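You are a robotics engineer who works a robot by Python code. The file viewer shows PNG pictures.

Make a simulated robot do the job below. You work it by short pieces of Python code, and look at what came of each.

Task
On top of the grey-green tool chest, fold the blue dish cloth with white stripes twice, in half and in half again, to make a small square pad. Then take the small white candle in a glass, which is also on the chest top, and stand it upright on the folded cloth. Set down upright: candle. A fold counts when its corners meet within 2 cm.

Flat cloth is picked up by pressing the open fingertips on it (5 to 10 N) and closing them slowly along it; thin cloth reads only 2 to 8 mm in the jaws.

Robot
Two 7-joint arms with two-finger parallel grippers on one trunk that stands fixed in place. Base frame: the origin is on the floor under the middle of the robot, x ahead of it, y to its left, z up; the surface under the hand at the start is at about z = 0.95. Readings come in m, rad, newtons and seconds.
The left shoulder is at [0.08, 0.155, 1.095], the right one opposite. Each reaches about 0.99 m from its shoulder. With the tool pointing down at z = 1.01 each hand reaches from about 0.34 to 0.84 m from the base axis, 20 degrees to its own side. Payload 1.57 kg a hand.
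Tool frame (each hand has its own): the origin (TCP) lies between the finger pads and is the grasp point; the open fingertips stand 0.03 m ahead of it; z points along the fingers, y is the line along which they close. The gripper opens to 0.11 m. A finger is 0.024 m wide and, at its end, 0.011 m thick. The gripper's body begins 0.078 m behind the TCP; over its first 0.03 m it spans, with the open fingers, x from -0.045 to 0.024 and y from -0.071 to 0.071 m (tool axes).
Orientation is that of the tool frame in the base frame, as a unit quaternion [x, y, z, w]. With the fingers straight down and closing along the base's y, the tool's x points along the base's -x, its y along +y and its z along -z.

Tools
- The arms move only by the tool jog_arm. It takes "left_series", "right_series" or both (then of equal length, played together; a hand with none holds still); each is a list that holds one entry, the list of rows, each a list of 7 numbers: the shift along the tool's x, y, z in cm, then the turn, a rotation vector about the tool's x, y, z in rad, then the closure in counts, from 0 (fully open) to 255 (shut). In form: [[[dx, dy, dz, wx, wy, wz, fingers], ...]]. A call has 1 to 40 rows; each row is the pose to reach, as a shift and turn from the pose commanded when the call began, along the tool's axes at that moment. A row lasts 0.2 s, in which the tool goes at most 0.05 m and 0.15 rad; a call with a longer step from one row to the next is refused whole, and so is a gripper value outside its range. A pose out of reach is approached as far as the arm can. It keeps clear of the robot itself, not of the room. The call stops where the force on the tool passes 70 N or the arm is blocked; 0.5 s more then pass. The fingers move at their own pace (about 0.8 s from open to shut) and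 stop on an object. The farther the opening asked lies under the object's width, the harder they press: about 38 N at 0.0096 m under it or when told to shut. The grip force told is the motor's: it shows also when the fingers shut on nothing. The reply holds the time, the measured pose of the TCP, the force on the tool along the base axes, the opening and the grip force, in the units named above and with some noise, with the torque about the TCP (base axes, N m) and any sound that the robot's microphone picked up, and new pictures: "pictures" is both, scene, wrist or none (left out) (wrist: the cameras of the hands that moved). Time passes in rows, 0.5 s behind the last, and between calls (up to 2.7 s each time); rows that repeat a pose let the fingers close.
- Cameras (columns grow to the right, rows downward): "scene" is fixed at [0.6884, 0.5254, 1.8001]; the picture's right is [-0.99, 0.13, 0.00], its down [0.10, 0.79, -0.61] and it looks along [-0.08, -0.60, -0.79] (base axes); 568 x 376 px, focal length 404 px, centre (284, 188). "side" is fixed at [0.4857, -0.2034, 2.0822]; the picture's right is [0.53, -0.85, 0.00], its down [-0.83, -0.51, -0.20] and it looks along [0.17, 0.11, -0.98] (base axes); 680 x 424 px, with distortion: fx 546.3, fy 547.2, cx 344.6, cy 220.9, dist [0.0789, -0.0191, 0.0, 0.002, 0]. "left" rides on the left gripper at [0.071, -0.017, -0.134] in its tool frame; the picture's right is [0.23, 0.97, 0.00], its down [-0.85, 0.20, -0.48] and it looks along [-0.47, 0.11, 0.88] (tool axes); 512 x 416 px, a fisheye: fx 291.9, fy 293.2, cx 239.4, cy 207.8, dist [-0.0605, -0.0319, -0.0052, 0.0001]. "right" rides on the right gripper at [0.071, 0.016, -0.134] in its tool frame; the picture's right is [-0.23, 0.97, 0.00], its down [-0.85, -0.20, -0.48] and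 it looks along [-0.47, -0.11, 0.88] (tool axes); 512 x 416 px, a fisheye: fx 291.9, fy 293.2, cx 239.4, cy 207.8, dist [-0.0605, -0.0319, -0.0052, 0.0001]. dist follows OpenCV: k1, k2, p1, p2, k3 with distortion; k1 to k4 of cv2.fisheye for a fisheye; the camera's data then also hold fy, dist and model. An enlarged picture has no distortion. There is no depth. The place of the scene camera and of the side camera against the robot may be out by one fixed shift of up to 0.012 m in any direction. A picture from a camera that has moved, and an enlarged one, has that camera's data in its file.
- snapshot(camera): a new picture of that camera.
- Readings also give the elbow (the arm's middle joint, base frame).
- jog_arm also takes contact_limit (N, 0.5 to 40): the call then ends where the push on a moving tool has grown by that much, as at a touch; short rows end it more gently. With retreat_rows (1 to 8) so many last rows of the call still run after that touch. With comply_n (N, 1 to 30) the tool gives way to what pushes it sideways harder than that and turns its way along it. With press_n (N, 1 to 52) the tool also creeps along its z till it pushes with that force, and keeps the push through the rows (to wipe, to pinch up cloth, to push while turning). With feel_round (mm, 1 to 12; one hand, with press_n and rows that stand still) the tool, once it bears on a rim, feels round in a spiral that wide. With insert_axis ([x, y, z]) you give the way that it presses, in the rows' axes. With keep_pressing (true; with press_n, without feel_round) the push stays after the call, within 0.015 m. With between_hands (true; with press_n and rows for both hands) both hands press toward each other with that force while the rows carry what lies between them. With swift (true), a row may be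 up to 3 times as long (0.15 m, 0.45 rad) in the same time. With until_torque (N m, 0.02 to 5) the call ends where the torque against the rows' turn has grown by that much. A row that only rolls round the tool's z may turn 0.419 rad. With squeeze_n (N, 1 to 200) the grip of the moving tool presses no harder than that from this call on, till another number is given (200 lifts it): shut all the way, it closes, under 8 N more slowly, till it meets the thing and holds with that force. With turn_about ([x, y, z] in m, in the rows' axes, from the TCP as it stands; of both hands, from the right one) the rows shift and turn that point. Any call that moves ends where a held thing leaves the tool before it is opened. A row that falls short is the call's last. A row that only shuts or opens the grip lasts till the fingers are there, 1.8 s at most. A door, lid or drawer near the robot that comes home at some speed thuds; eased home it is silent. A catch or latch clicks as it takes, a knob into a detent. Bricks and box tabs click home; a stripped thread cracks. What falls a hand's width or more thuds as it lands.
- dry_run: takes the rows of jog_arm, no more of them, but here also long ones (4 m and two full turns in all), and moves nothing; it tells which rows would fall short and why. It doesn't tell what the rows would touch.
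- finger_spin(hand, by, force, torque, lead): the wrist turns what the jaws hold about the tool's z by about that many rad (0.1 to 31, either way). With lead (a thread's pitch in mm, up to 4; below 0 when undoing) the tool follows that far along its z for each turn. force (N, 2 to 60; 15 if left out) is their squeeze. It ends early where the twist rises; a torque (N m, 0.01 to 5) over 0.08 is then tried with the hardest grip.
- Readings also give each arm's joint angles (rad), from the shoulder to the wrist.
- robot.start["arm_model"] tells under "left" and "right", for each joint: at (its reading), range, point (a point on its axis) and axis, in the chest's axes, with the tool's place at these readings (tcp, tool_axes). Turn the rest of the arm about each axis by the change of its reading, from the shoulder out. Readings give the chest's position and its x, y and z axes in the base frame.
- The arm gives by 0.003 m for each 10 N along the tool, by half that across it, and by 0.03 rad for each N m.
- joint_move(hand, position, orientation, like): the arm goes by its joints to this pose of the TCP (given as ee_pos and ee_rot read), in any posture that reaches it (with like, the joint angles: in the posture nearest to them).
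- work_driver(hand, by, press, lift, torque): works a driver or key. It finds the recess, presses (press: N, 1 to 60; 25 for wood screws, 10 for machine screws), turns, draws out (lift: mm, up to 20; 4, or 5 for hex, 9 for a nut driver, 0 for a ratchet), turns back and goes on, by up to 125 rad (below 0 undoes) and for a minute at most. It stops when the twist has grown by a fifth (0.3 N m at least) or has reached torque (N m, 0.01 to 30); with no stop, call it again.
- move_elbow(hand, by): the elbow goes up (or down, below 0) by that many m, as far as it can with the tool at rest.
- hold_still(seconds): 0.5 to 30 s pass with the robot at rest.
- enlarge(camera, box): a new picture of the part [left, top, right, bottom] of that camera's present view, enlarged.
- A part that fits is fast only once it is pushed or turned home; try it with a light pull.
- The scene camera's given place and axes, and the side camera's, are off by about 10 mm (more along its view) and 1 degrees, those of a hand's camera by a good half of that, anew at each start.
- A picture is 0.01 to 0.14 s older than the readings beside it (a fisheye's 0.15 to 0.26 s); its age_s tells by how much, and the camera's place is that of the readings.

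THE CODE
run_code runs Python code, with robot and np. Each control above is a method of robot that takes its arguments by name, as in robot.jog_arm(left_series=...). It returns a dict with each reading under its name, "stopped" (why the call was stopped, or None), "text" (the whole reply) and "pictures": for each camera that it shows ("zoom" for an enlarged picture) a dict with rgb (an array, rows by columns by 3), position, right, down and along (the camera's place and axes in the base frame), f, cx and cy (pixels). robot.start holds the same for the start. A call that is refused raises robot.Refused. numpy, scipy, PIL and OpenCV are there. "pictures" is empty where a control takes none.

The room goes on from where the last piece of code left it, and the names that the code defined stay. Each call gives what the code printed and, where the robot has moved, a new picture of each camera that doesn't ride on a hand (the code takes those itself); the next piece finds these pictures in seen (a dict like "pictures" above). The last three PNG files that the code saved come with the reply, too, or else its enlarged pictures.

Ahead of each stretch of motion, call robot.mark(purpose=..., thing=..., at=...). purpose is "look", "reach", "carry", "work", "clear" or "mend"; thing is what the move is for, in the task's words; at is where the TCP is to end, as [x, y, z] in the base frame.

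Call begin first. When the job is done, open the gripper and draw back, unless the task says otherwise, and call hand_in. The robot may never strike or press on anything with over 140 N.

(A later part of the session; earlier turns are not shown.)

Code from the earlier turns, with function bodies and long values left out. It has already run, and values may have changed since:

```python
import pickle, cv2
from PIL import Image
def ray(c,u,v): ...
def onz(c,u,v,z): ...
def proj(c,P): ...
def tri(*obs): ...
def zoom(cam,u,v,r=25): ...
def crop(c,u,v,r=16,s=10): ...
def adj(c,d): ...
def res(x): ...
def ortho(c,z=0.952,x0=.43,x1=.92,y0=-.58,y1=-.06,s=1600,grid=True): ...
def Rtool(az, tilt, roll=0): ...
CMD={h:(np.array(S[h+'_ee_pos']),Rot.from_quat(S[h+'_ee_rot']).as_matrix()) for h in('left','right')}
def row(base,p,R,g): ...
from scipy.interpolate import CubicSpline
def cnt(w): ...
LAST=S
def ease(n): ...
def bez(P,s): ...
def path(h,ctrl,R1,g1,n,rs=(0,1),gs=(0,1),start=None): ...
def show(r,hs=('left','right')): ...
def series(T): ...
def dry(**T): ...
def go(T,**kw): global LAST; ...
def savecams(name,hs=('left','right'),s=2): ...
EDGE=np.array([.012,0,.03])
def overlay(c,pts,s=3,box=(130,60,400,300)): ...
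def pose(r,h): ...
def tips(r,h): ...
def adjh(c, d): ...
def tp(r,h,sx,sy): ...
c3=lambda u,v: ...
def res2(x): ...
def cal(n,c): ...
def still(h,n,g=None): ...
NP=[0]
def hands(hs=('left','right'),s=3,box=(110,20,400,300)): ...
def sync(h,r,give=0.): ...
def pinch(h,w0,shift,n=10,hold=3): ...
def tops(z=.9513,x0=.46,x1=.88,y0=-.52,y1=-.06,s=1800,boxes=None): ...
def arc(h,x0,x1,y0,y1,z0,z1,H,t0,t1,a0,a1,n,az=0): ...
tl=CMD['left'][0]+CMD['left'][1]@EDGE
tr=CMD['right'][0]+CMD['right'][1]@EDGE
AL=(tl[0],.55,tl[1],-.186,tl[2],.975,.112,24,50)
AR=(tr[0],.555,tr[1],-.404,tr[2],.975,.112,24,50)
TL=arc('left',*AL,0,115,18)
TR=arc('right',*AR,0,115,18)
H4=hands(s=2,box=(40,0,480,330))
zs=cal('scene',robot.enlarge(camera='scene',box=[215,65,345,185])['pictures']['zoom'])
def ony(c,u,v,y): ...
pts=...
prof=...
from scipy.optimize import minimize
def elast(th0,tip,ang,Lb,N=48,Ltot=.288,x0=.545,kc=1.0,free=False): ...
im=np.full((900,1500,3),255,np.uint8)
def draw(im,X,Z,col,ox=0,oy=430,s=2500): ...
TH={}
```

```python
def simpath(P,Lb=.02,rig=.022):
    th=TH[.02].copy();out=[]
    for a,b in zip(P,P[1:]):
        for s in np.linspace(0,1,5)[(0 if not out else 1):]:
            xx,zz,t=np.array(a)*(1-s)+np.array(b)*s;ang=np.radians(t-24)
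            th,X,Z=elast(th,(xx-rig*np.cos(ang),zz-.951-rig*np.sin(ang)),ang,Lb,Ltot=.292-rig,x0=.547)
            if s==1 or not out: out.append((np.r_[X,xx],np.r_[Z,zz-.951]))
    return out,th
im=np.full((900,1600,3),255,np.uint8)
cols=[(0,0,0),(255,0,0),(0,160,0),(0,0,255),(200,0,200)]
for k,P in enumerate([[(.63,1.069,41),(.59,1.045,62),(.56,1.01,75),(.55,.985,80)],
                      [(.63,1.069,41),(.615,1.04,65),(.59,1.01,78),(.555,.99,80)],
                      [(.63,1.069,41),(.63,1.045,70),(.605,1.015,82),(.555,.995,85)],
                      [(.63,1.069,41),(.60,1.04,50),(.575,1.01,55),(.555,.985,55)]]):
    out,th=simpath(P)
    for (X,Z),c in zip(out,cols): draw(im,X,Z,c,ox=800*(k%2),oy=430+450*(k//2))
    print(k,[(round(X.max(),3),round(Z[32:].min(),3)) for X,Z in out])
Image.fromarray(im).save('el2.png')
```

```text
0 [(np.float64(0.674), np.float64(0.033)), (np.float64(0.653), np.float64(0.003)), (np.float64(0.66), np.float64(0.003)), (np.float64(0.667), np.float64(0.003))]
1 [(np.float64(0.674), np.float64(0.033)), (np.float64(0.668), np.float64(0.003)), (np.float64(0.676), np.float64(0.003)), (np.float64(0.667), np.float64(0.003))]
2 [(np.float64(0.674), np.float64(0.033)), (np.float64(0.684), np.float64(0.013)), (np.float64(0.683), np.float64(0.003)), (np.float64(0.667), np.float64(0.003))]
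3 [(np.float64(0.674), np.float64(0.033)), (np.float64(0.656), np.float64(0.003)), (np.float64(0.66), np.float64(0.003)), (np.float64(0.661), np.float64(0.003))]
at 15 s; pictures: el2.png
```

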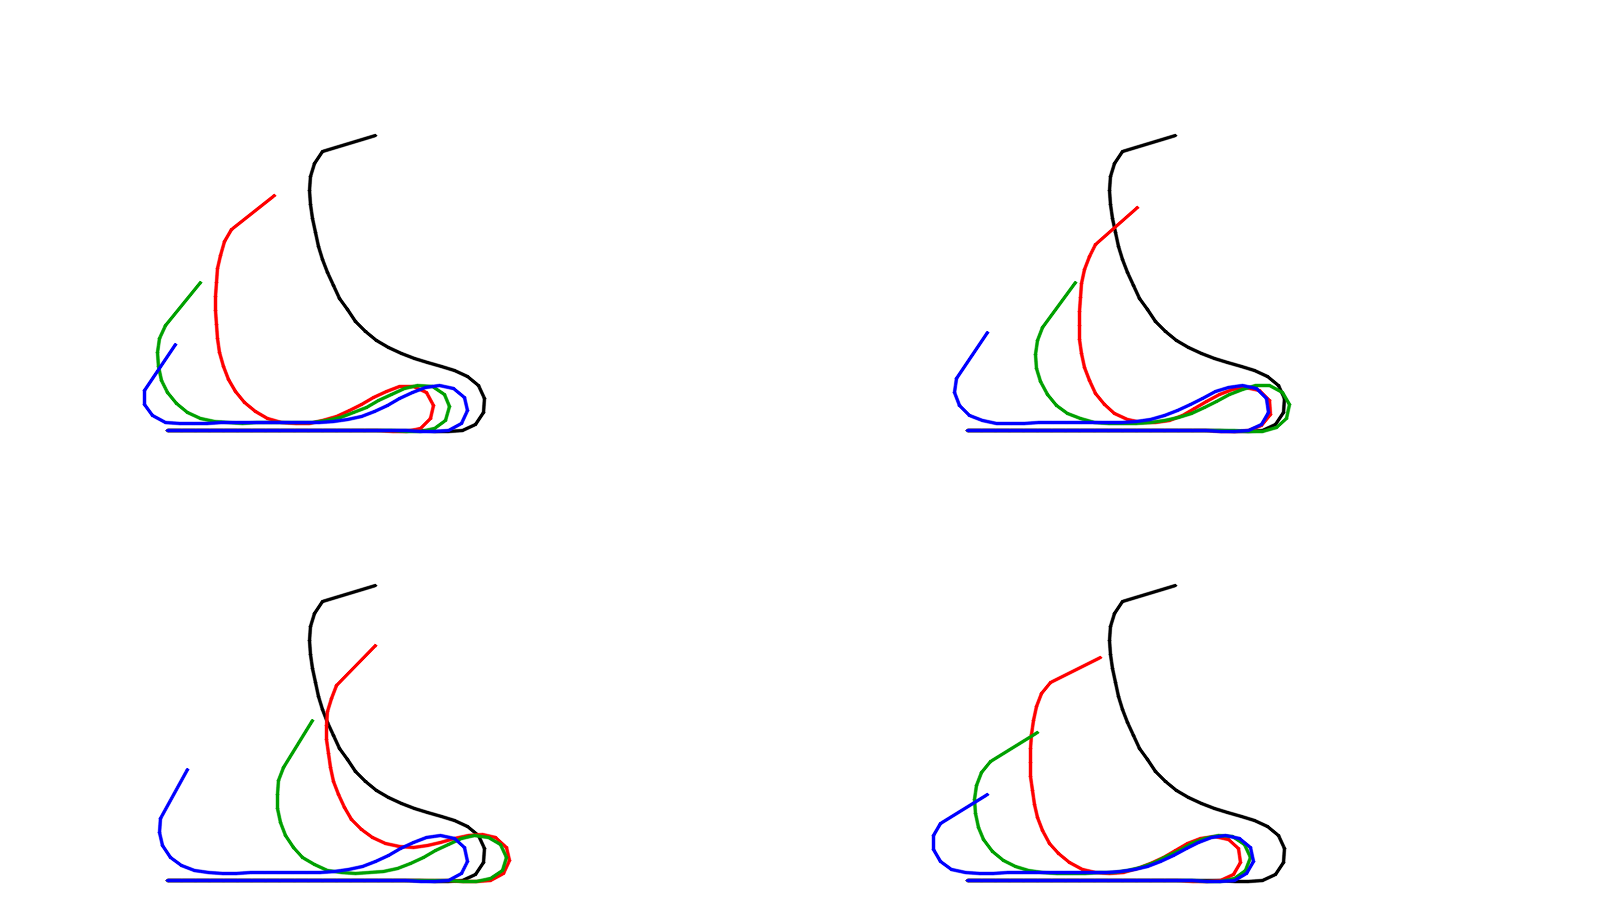

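```python
p,R=pose(LAST,'left')
for u,v in[(948,220),(997,198),(922,180),(983,143),(1000,128),(745,371),(830,285),(915,155),(870,205)]:
    print((u,v),[(R.T@(ony(zs,u/2,v/2,y)-p)).round(3) for y in(-.178,-.2,-.225)] if u>900 else (R.T@(ony(zs,u/2,v/2,-.125)-p)).round(3))
im=np.full((900,1600,3),255,np.uint8)
for k,P in enumerate([[(.63,1.069,41),(.64,1.045,64),(.625,1.015,68),(.61,.995,68)],
                      [(.63,1.069,41),(.63,1.04,64),(.62,1.01,68),(.605,.99,66)],
                      [(.63,1.069,41),(.645,1.045,66),(.635,1.015,70),(.62,.997,70)],
                      [(.63,1.069,41),(.64,1.04,60),(.625,1.005,62),(.605,.982,62)]]):
    out,th=simpath(P)
    for (X,Z),c in zip(out,cols): draw(im,X,Z,c,ox=800*(k%2),oy=430+450*(k//2))
    print(k,[(round(X.max(),3),round(Z[32:].min(),3)) for X,Z in out])
Image.fromarray(im).save('el3.png')
```

```text
(948, 220) [array([ 0.072,  0.008, -0.147]), array([ 0.089, -0.014, -0.137]), array([ 0.11 , -0.039, -0.125])]
(997, 198) [array([ 0.079,  0.008, -0.165]), array([ 0.097, -0.014, -0.155]), array([ 0.118, -0.039, -0.144])]
(922, 180) [array([ 0.05 ,  0.008, -0.155]), array([ 0.067, -0.014, -0.145]), array([ 0.086, -0.039, -0.133])]
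(983, 143) [array([ 0.056,  0.008, -0.179]), array([ 0.073, -0.014, -0.17 ]), array([ 0.093, -0.039, -0.159])]
(1000, 128) [array([ 0.056,  0.008, -0.187]), array([ 0.074, -0.014, -0.178]), array([ 0.093, -0.039, -0.168])]
(745, 371) [ 0.018  0.061 -0.082]
(830, 285) [ 0.015  0.061 -0.128]
(915, 155) [array([ 0.039,  0.008, -0.161]), array([ 0.056, -0.014, -0.151]), array([ 0.075, -0.039, -0.14 ])]
(870, 205) [ 0.001  0.061 -0.161]
0 [(np.float64(0.674), np.float64(0.033)), (np.float64(0.69), np.float64(0.019)), (np.float64(0.687), np.float64(0.003)), (np.float64(0.689), np.float64(0.003))]
1 [(np.float64(0.674), np.float64(0.033)), (np.float64(0.678), np.float64(0.006)), (np.float64(0.687), np.float64(0.003)), (np.float64(0.688), np.float64(0.003))]
2 [(np.float64(0.674), np.float64(0.033)), (np.float64(0.695), np.float64(0.021)), (np.float64(0.692), np.float64(0.003)), (np.float64(0.694), np.float64(0.003))]
3 [(np.float64(0.674), np.float64(0.033)), (np.float64(0.689), np.float64(0.016)), (np.float64(0.69), np.float64(0.003)), (np.float64(0.69), np.float64(0.003))]
at 15 s; pictures: el3.png
```

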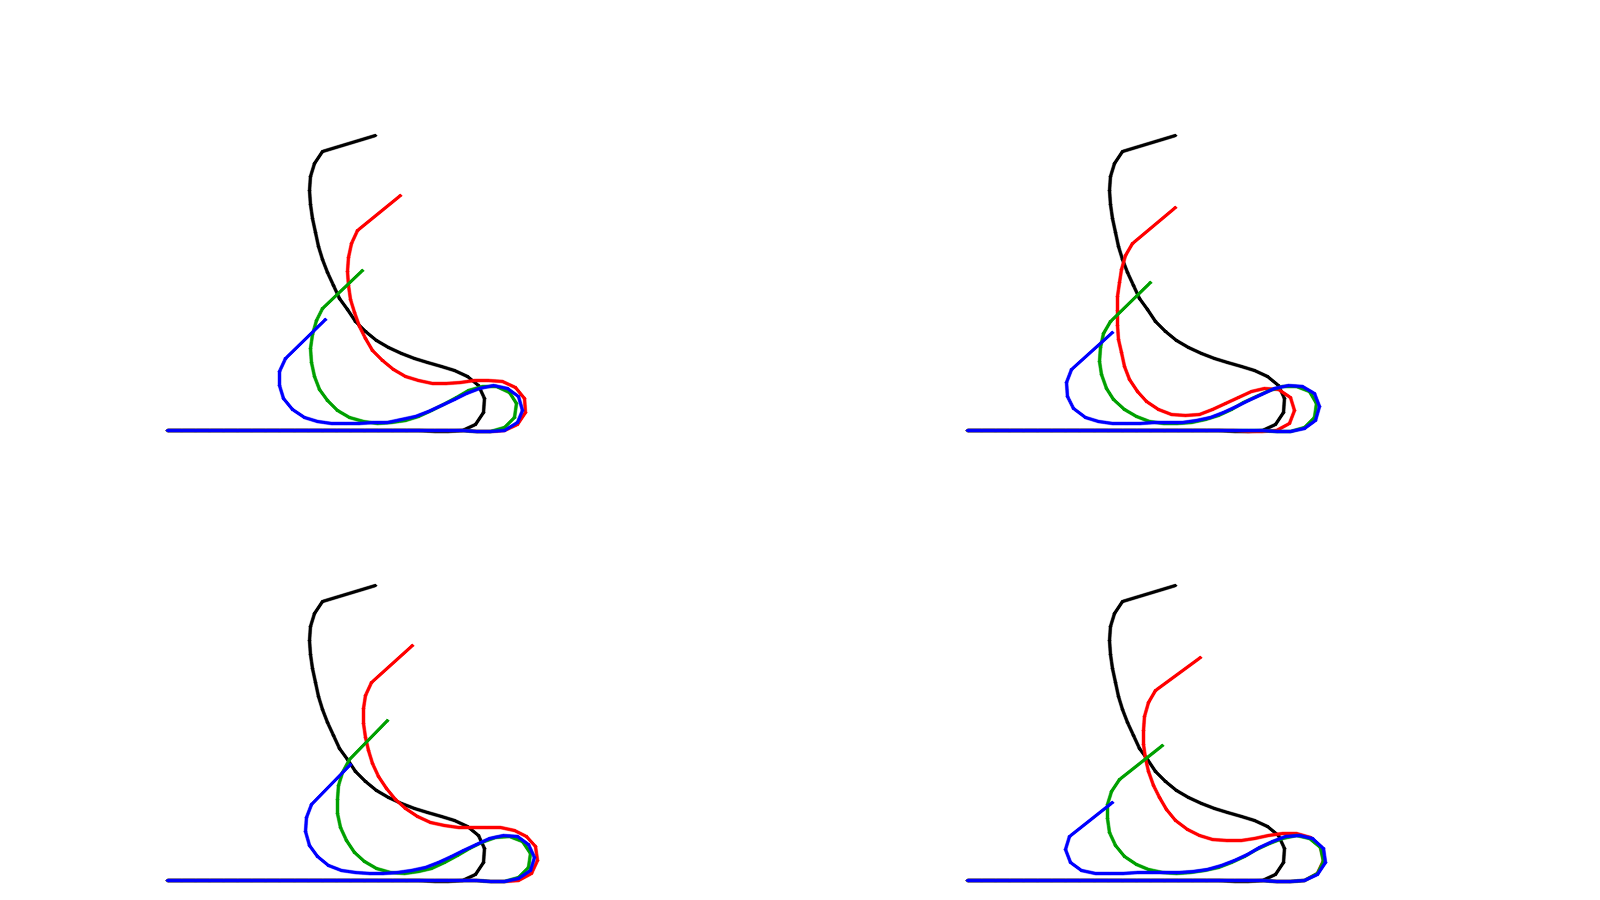

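```python
def tippath(h,K,n,az=0,g=255.,t0=None):
    # K: knots (x,y,z,tilt) of the fingertip edge; first knot is the present pose
    p,R=CMD[h];t0=np.degrees(np.arccos(-R[2,2])) if t0 is None else t0
    K=np.array([[*(p+R@EDGE),t0]]+[list(k) for k in K])
    d=np.r_[0,np.cumsum(np.linalg.norm(np.diff(K*[1,1,1,.001],axis=0),axis=1))];cs=CubicSpline(d/d[-1],K,bc_type='natural')
    W=[]
    for e in ease(n):
        k=cs(e);R=Rtool(az,k[3]);W.append((k[:3]-R@EDGE,R,g))
    return W
TL=tippath('left',[(.624,-.186,1.042,62),(.610,-.187,1.012,68)],12)
TR=tippath('right',[(.638,-.404,1.042,62),(.626,-.405,1.012,68)],12)
d=robot.dry_run(**series({'left':TL,'right':TR}))['text'];print(d)
def zoomsave(cam,box,s=2):
    z=cal(cam,robot.enlarge(camera=cam,box=box)['pictures']['zoom']);NP[0]+=1
    Image.fromarray(cv2.resize(z['rgb'],None,fx=s,fy=s,interpolation=cv2.INTER_CUBIC)).save(f'z{NP[0]}.png');return z
if 'short' not in d:
    robot.mark(purpose='work',thing='fold the blue dish cloth in half',at=TR[-1][0].tolist())
    r=go({'left':TL,'right':TR})
    H5=hands(s=2,box=(40,0,480,330));O=tops();zs=zoomsave('scene',[215,75,345,190])
```

```text
every row is in reach
t 18.2 stopped None
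left p [ 0.5841 -0.1872  1.0306] cmd [ 0.5867 -0.187   1.0344] rot err [ 0.0011  0.0003 -0.0017] F [-0.1, 0.8, 0.0] T [-0.01, -0.01, -0.01] w 0.0025 gf 38.0 q [-1.422, 0.799, -0.67, 2.093, -1.998, 0.618, 2.852] elbow [0.1496, -0.0966, 1.3911]
right p [ 0.6019 -0.4051  1.032 ] cmd [ 0.6027 -0.405   1.0344] rot err [-0.0017 -0.0042 -0.0011] F [-0.1, -0.1, -0.5] T [0.0, 0.02, 0.02] w 0.0073 gf 17.3 q [1.733, 1.063, 1.475, 2.269, 0.417, -0.469, -1.62] elbow [0.0638, -0.5282, 1.225]
at 18 s; pictures: scene, side, hands6.png, top7.png, z8.png
```

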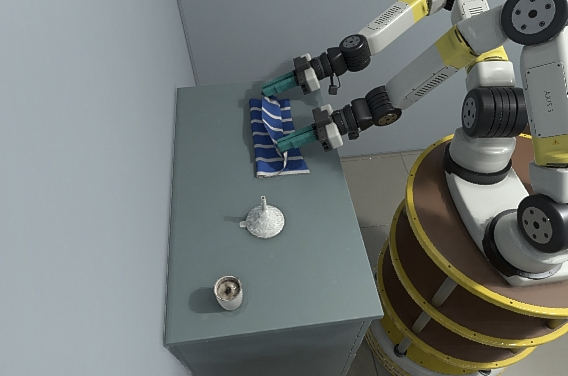

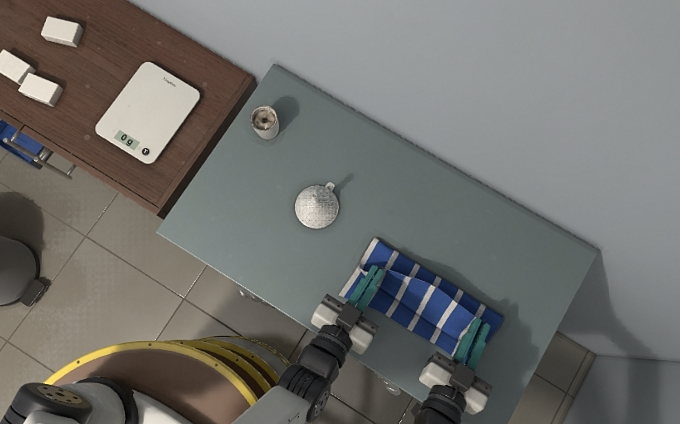

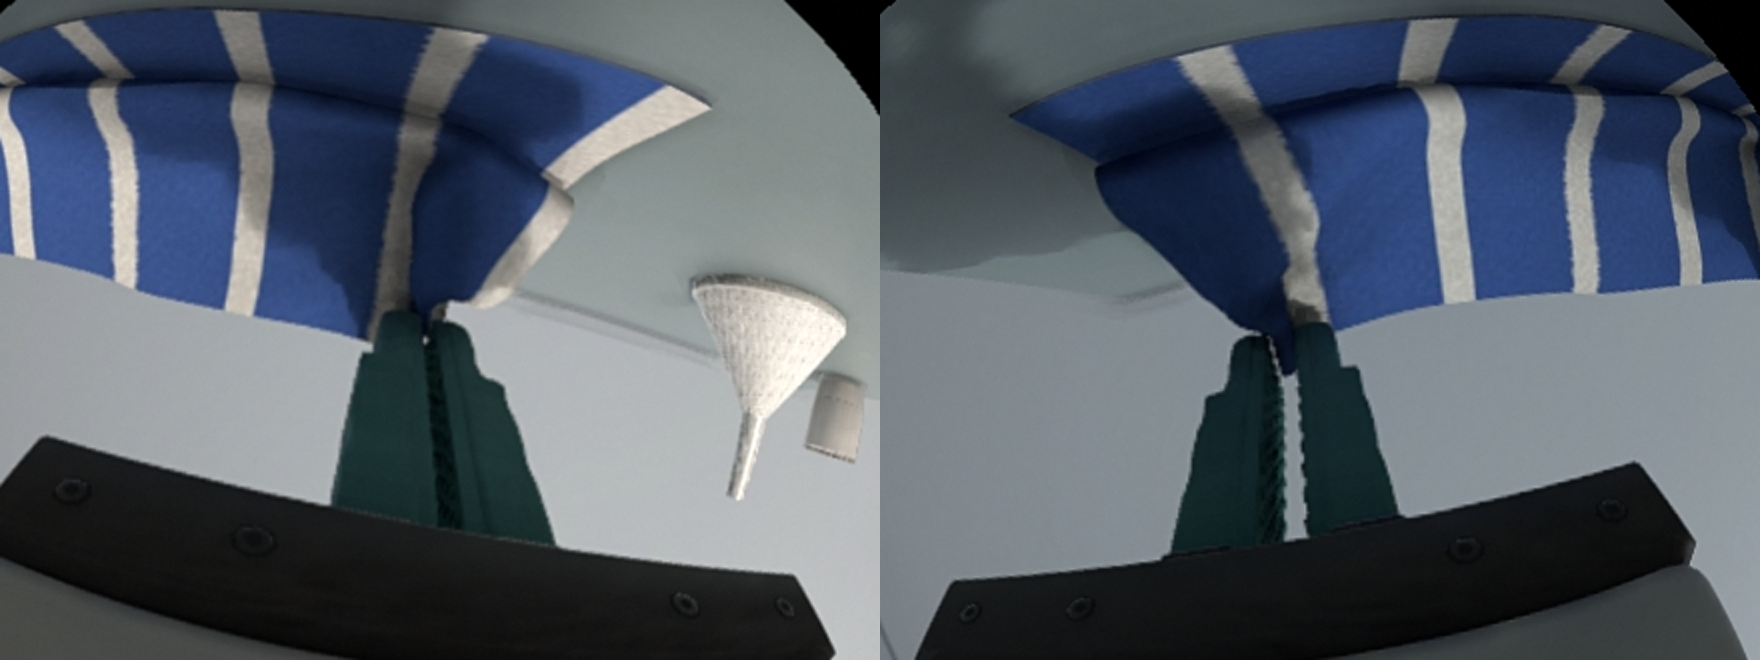

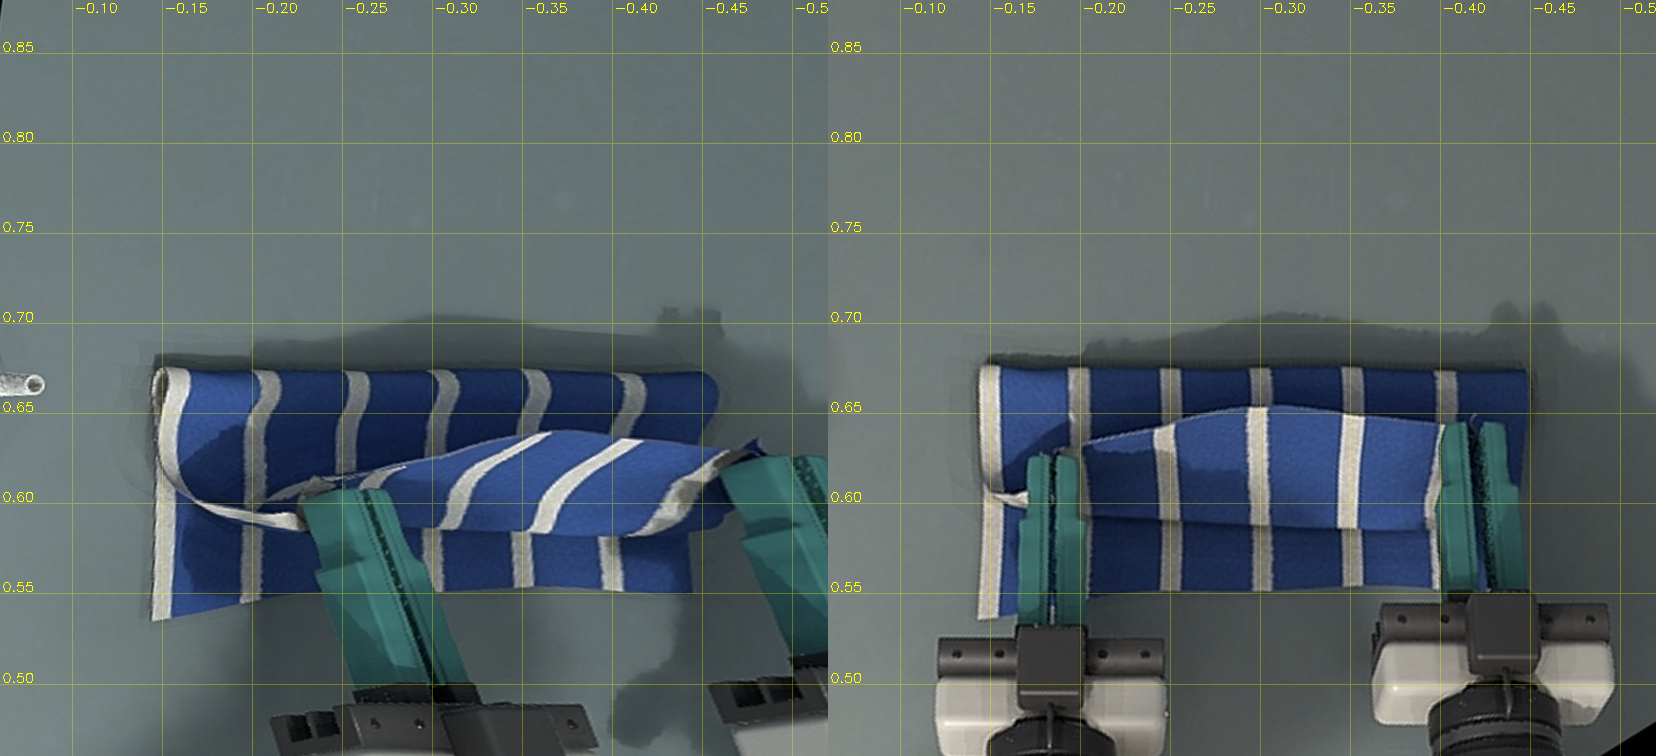

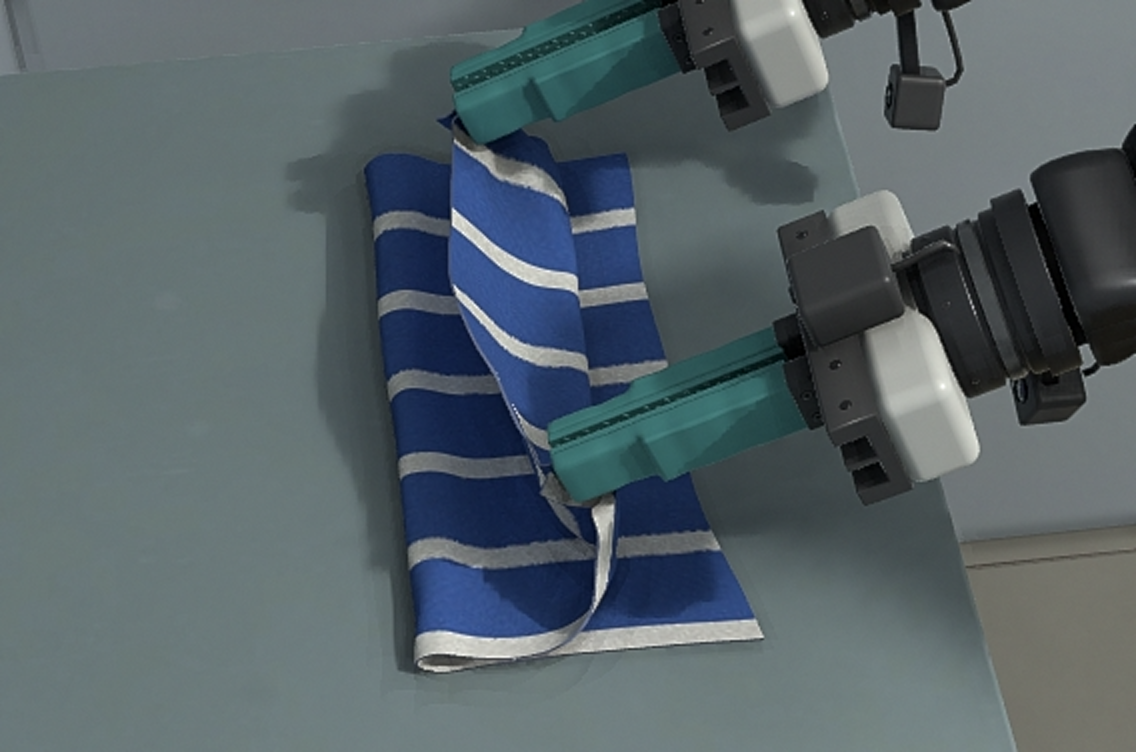

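```python
def dsim(th,tip,tilt,Lb,Nc,x0=.55,L=.304,flap=.012,t0=24):
    h=L/Nc;N=Nc-1;ang=np.radians(tilt-t0);rig=h-flap
    tx,tz=tip[0]-rig*np.cos(ang),tip[1]-.951-rig*np.sin(ang)
    def f(th):
        c,s=np.cos(th),np.sin(th);X=x0+np.cumsum(c)*h;Z=np.cumsum(s)*h
        B=Lb**3;d=np.diff(np.r_[0,th,ang]);E=B/h*.5*(d**2).sum();g=B/h*(d[:-1]-d[1:])
        gX=np.zeros(N);gZ=np.full(N,h);E+=h*Z.sum()
        lo=np.where(np.arange(N)>=Nc*.6,.003,0.);pen=np.minimum(Z-lo,0);E+=.5*200*(pen**2).sum();gZ+=200*pen
        ex,ez=X[-1]-tx,Z[-1]-tz;E+=.5*200*(ex*ex+ez*ez);gX[-1]+=200*ex;gZ[-1]+=200*ez
        GX=np.cumsum(gX[::-1])[::-1];GZ=np.cumsum(gZ[::-1])[::-1]
        return E*1e3,(g+h*(-s*GX+c*GZ))*1e3
    for it in range(6):
        th0=th
        th=minimize(f,th,jac=True,method='L-BFGS-B',bounds=[(a-.15,a+.15) for a in th],options=dict(maxiter=300)).x
        if np.abs(th-th0).max()<.1:break
    return th,np.r_[x0,x0+np.cumsum(np.cos(th))*h,tip[0]],np.r_[0,np.cumsum(np.sin(th))*h,tip[1]-.951]
def run(th,P,Lb,Nc,sub=8,**k):
    out=[]
    for a,b in zip(P,P[1:]):
        for s in np.linspace(0,1,sub+1)[1:]:
            q=np.array(a)*(1-s)+np.array(b)*s;th,X,Z=dsim(th,q[:2],q[2],Lb,Nc,**k)
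        out.append((X,Z))
    return th,out
past=[]
for a in np.radians(np.linspace(0,115,8)):
    c=(1-np.cos(a))/2;past.append((.842-.285*c,.951+.024*c+.112*np.sin(a),24+26*a/np.pi))
past+=[(.638,1.042,62),(.624,1.010,68)]
im=np.full((900,1800,3),255,np.uint8);ST={}
for i,Nc in enumerate((10,12,16)):
    for j,Lb in enumerate((.014,.02)):
        th,out=run(np.zeros(Nc-1),past,Lb,Nc);ST[Nc,Lb]=th
        for (X,Z),c in zip([out[k] for k in(3,4,6,7,8)],cols): draw(im,X,Z,c,ox=600*i-120,oy=430+450*j,s=1900)
        print(Nc,Lb,[round(float(X.max()),3) for X,Z in out[5:]])
Image.fromarray(im).save('el4.png')
z=zoomsave('scene',[248,150,300,185])
```

```text
10 0.014 [0.701, 0.672, 0.672, 0.672]
10 0.02 [0.701, 0.69, 0.702, 0.702]
12 0.014 [0.702, 0.677, 0.677, 0.677]
12 0.02 [0.702, 0.695, 0.702, 0.702]
16 0.014 [0.705, 0.698, 0.702, 0.702]
16 0.02 [0.709, 0.698, 0.702, 0.702]
at 18 s; pictures: el4.png, z9.png
```

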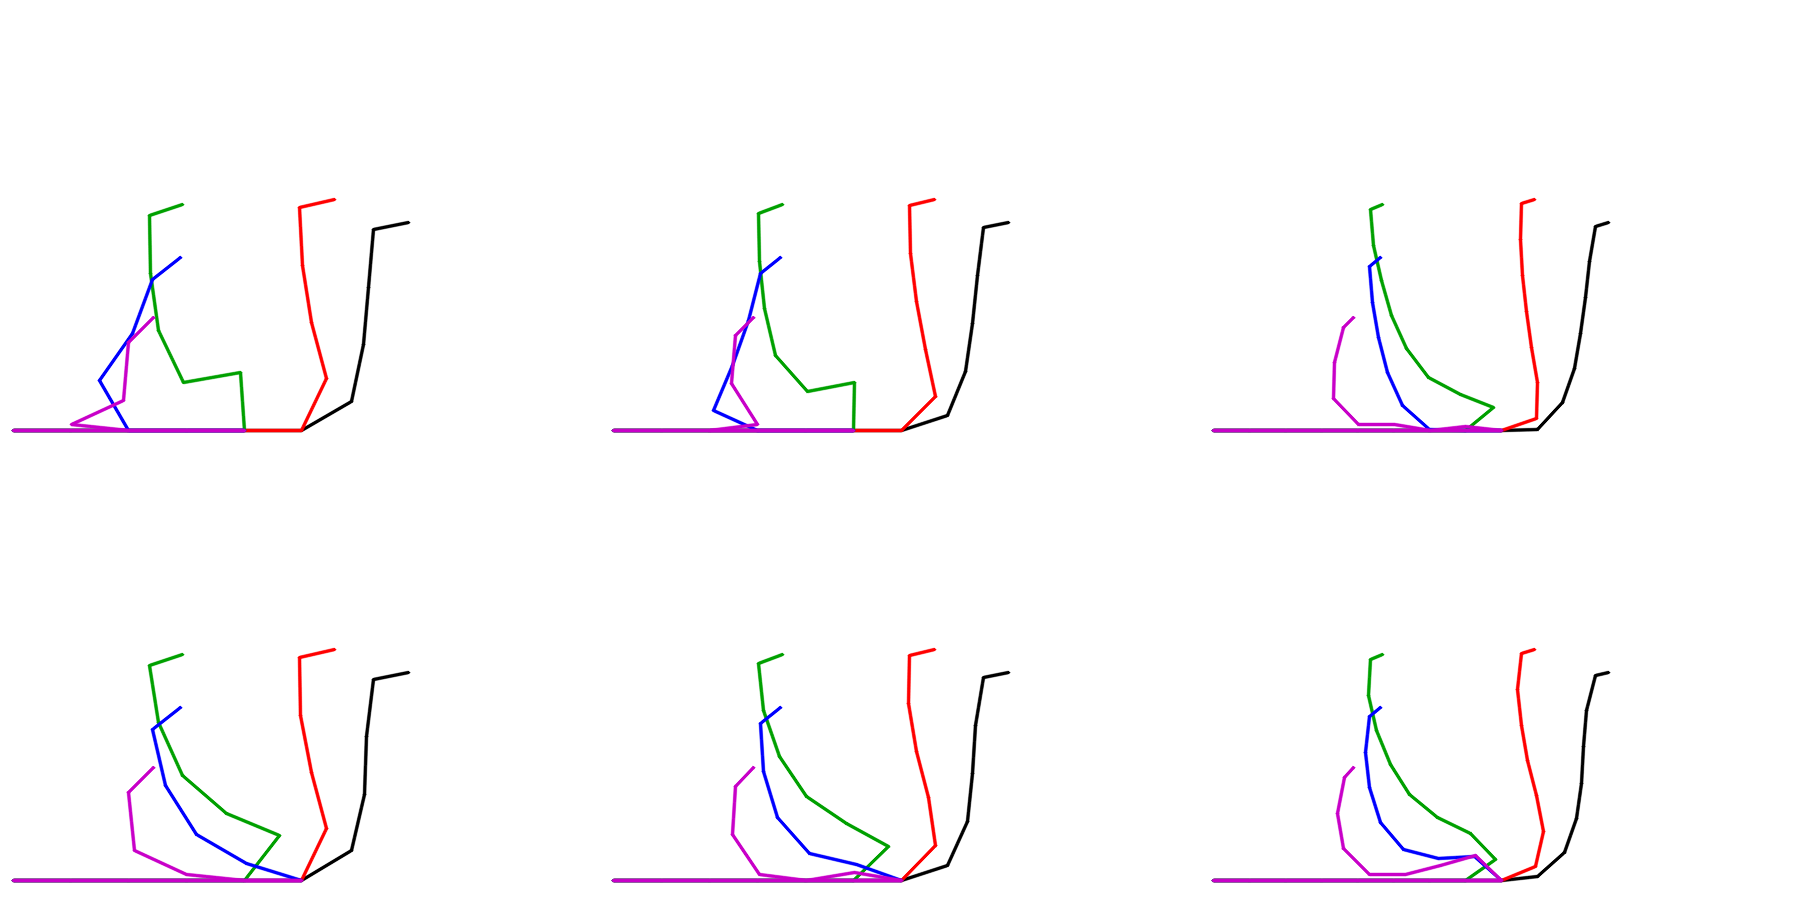

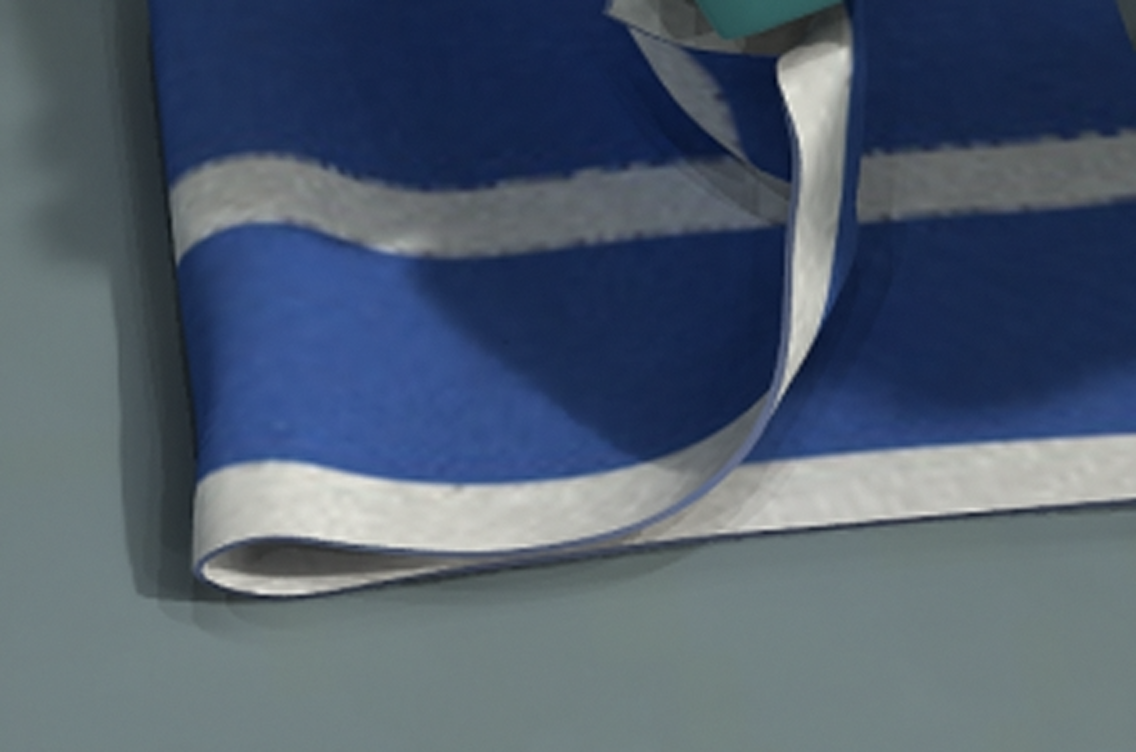

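```python
TL=tippath('left',[(.650,-.186,1.056,64),(.695,-.186,1.072,61),(.732,-.186,1.060,60)],12)
TR=tippath('right',[(.664,-.404,1.056,64),(.709,-.404,1.072,61),(.746,-.404,1.060,60)],12)
d=robot.dry_run(**series({'left':TL,'right':TR}))['text'];print(d)
if 'short' not in d:
    robot.mark(purpose='mend',thing='move the first fold of the blue dish cloth to its middle',at=TR[-1][0].tolist())
    r=go({'left':TL,'right':TR})
    H5=hands(s=2,box=(40,0,480,330));O=tops();zs=zoomsave('scene',[200,75,330,190])
```

```text
every row is in reach
t 21.2 stopped None
left p [ 0.7101 -0.1869  1.0828] cmd [ 0.712  -0.186   1.0854] rot err [ 0.0003 -0.0045 -0.0045] F [0.0, 0.8, 0.5] T [0.0, 0.0, 0.0] w 0.0025 gf 37.7 q [-1.187, 0.806, -0.707, 1.698, -1.468, 0.297, 2.101] elbow [0.2154, -0.0745, 1.3844]
right p [ 0.7239 -0.402   1.0843] cmd [ 0.726  -0.404   1.0854] rot err [ 0.0059 -0.      0.0057] F [-0.7, 1.2, -0.3] T [-0.02, -0.01, -0.02] w 0.0073 gf 17.3 q [1.241, 0.656, 1.059, 1.843, 0.88, -0.147, -1.639] elbow [0.1932, -0.4309, 1.3523]
at 21 s; pictures: scene, side, hands10.png, top11.png, z12.png
```

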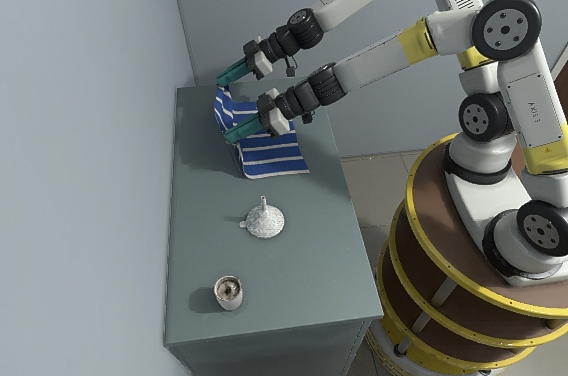

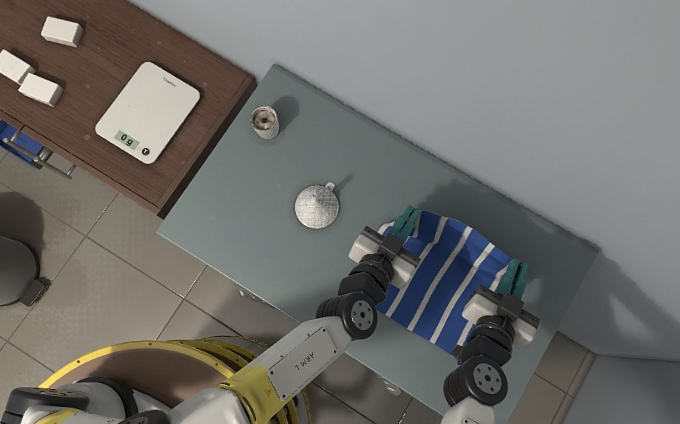

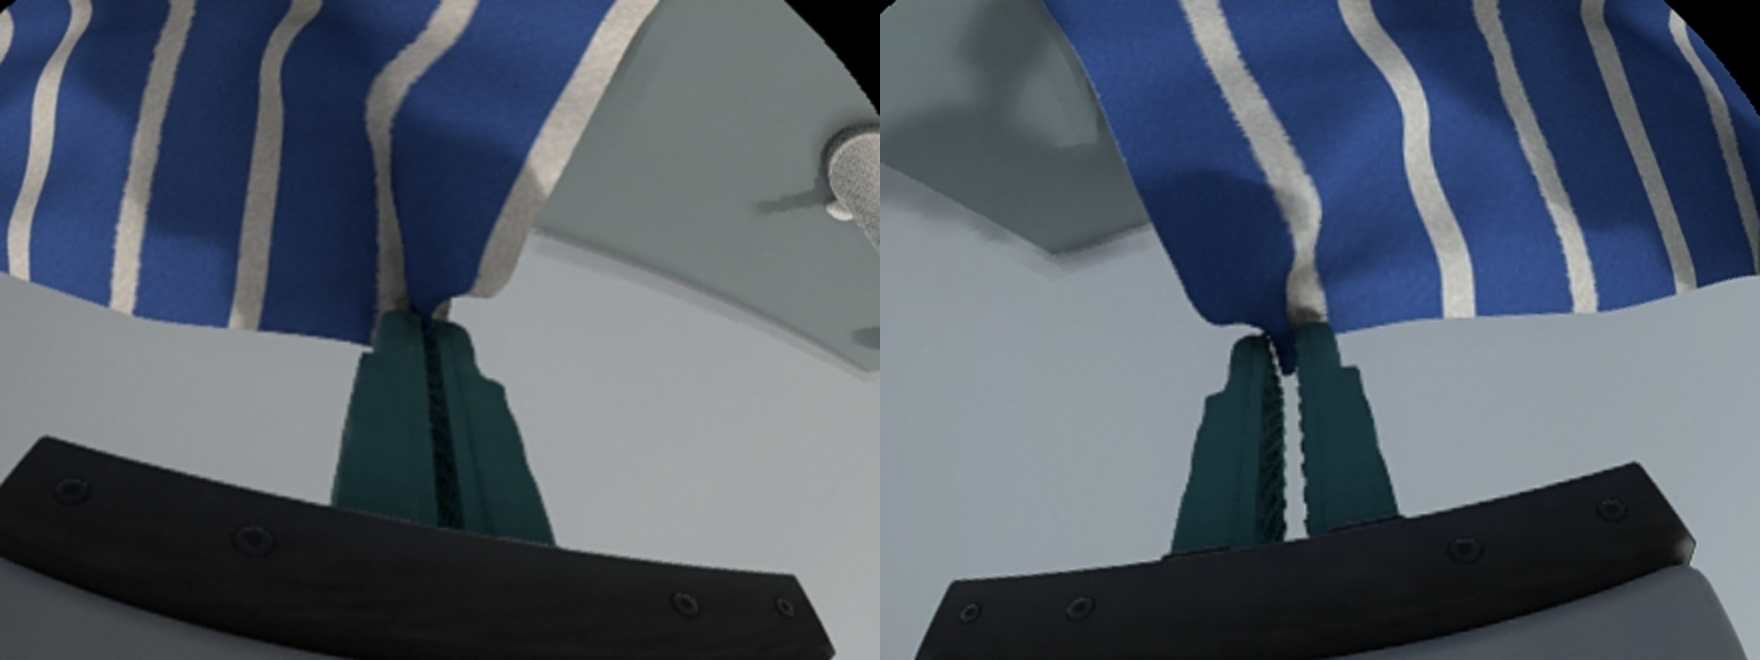

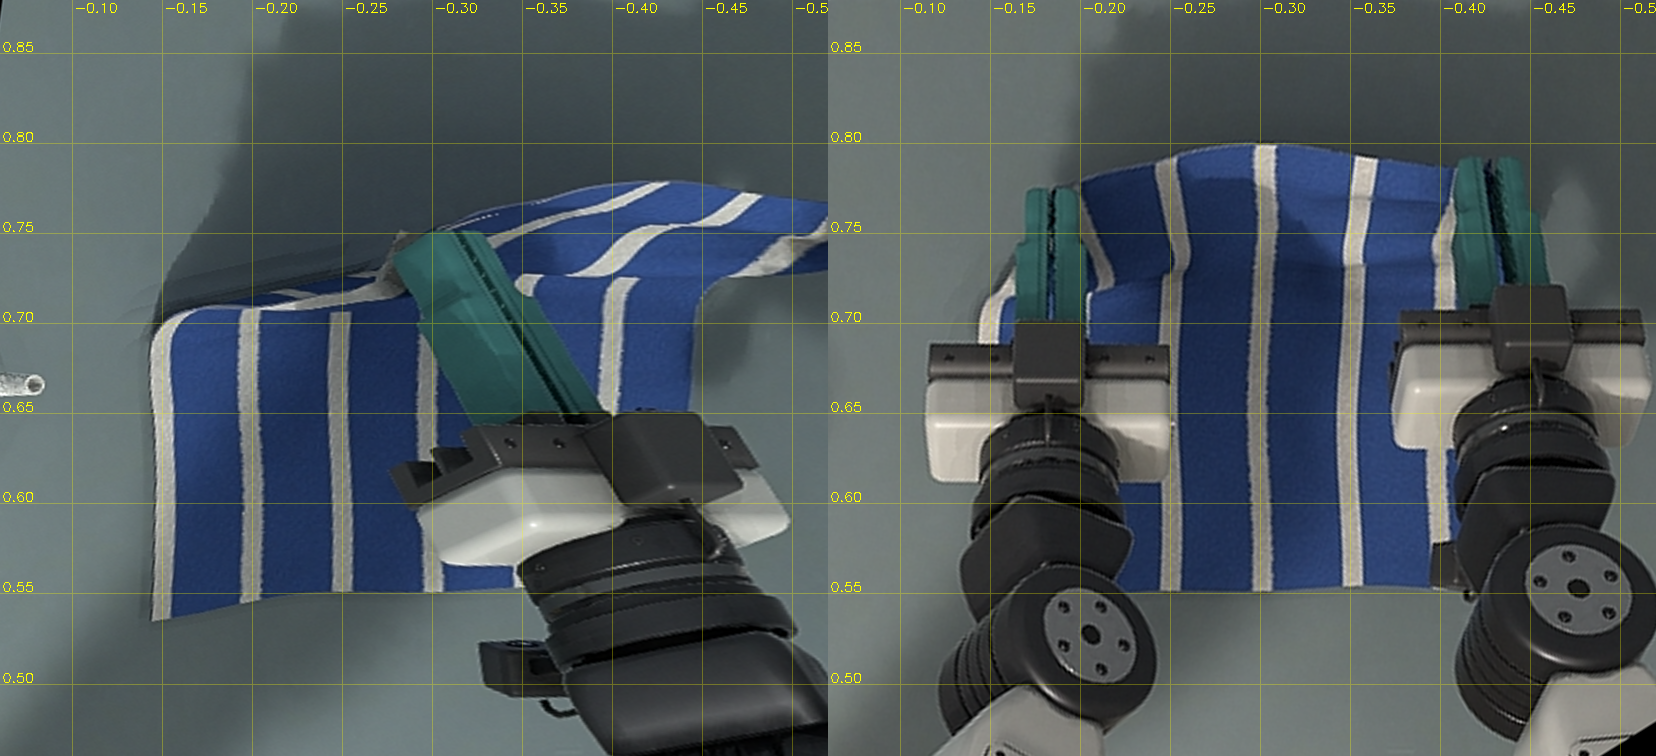

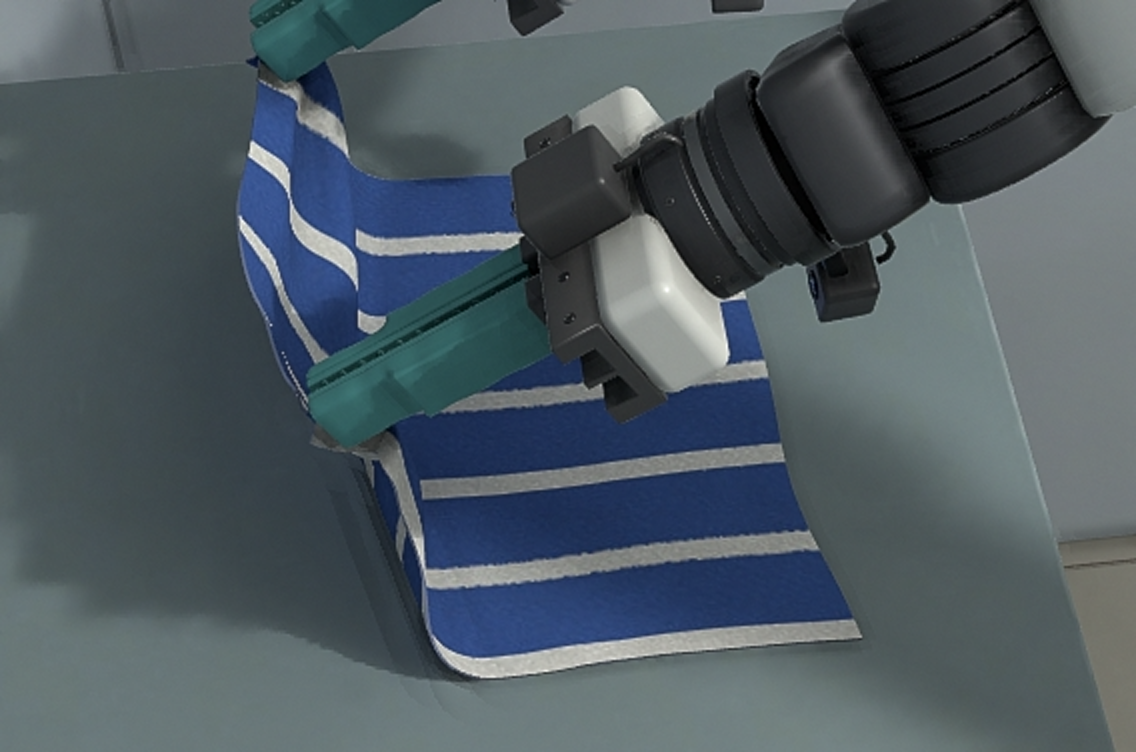

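```python
TL=tippath('left',[(.697,-.186,1.051,63),(.660,-.186,1.039,66)],8)
TR=tippath('right',[(.711,-.404,1.051,63),(.674,-.404,1.039,66)],8)
d=robot.dry_run(**series({'left':TL,'right':TR}))['text'];print(d)
if 'short' not in d:
    robot.mark(purpose='work',thing='fold the blue dish cloth in half',at=TR[-1][0].tolist())
    r=go({'left':TL,'right':TR})
    O=tops();zs=zoomsave('scene',[200,75,330,190])
```

```text
every row is in reach
t 23.3 stopped None
left p [ 0.6359 -0.1858  1.0589] cmd [ 0.6375 -0.186   1.0622] rot err [0.0006 0.0042 0.0028] F [-0.6, 0.2, -0.2] T [-0.01, -0.01, 0.02] w 0.0024 gf 38.0 q [-1.368, 0.794, -0.749, 1.96, -1.936, 0.456, 2.697] elbow [0.1651, -0.0894, 1.3915]
right p [ 0.6498 -0.4054  1.0609] cmd [ 0.6515 -0.404   1.0622] rot err [ 0.0055  0.0014 -0.0012] F [0.4, 0.1, 0.4] T [0.0, -0.01, -0.01] w 0.0073 gf 17.7 q [1.595, 0.911, 1.415, 2.124, 0.546, -0.386, -1.581] elbow [0.1081, -0.5026, 1.275]
at 24 s; pictures: scene, side, top13.png, z14.png
```

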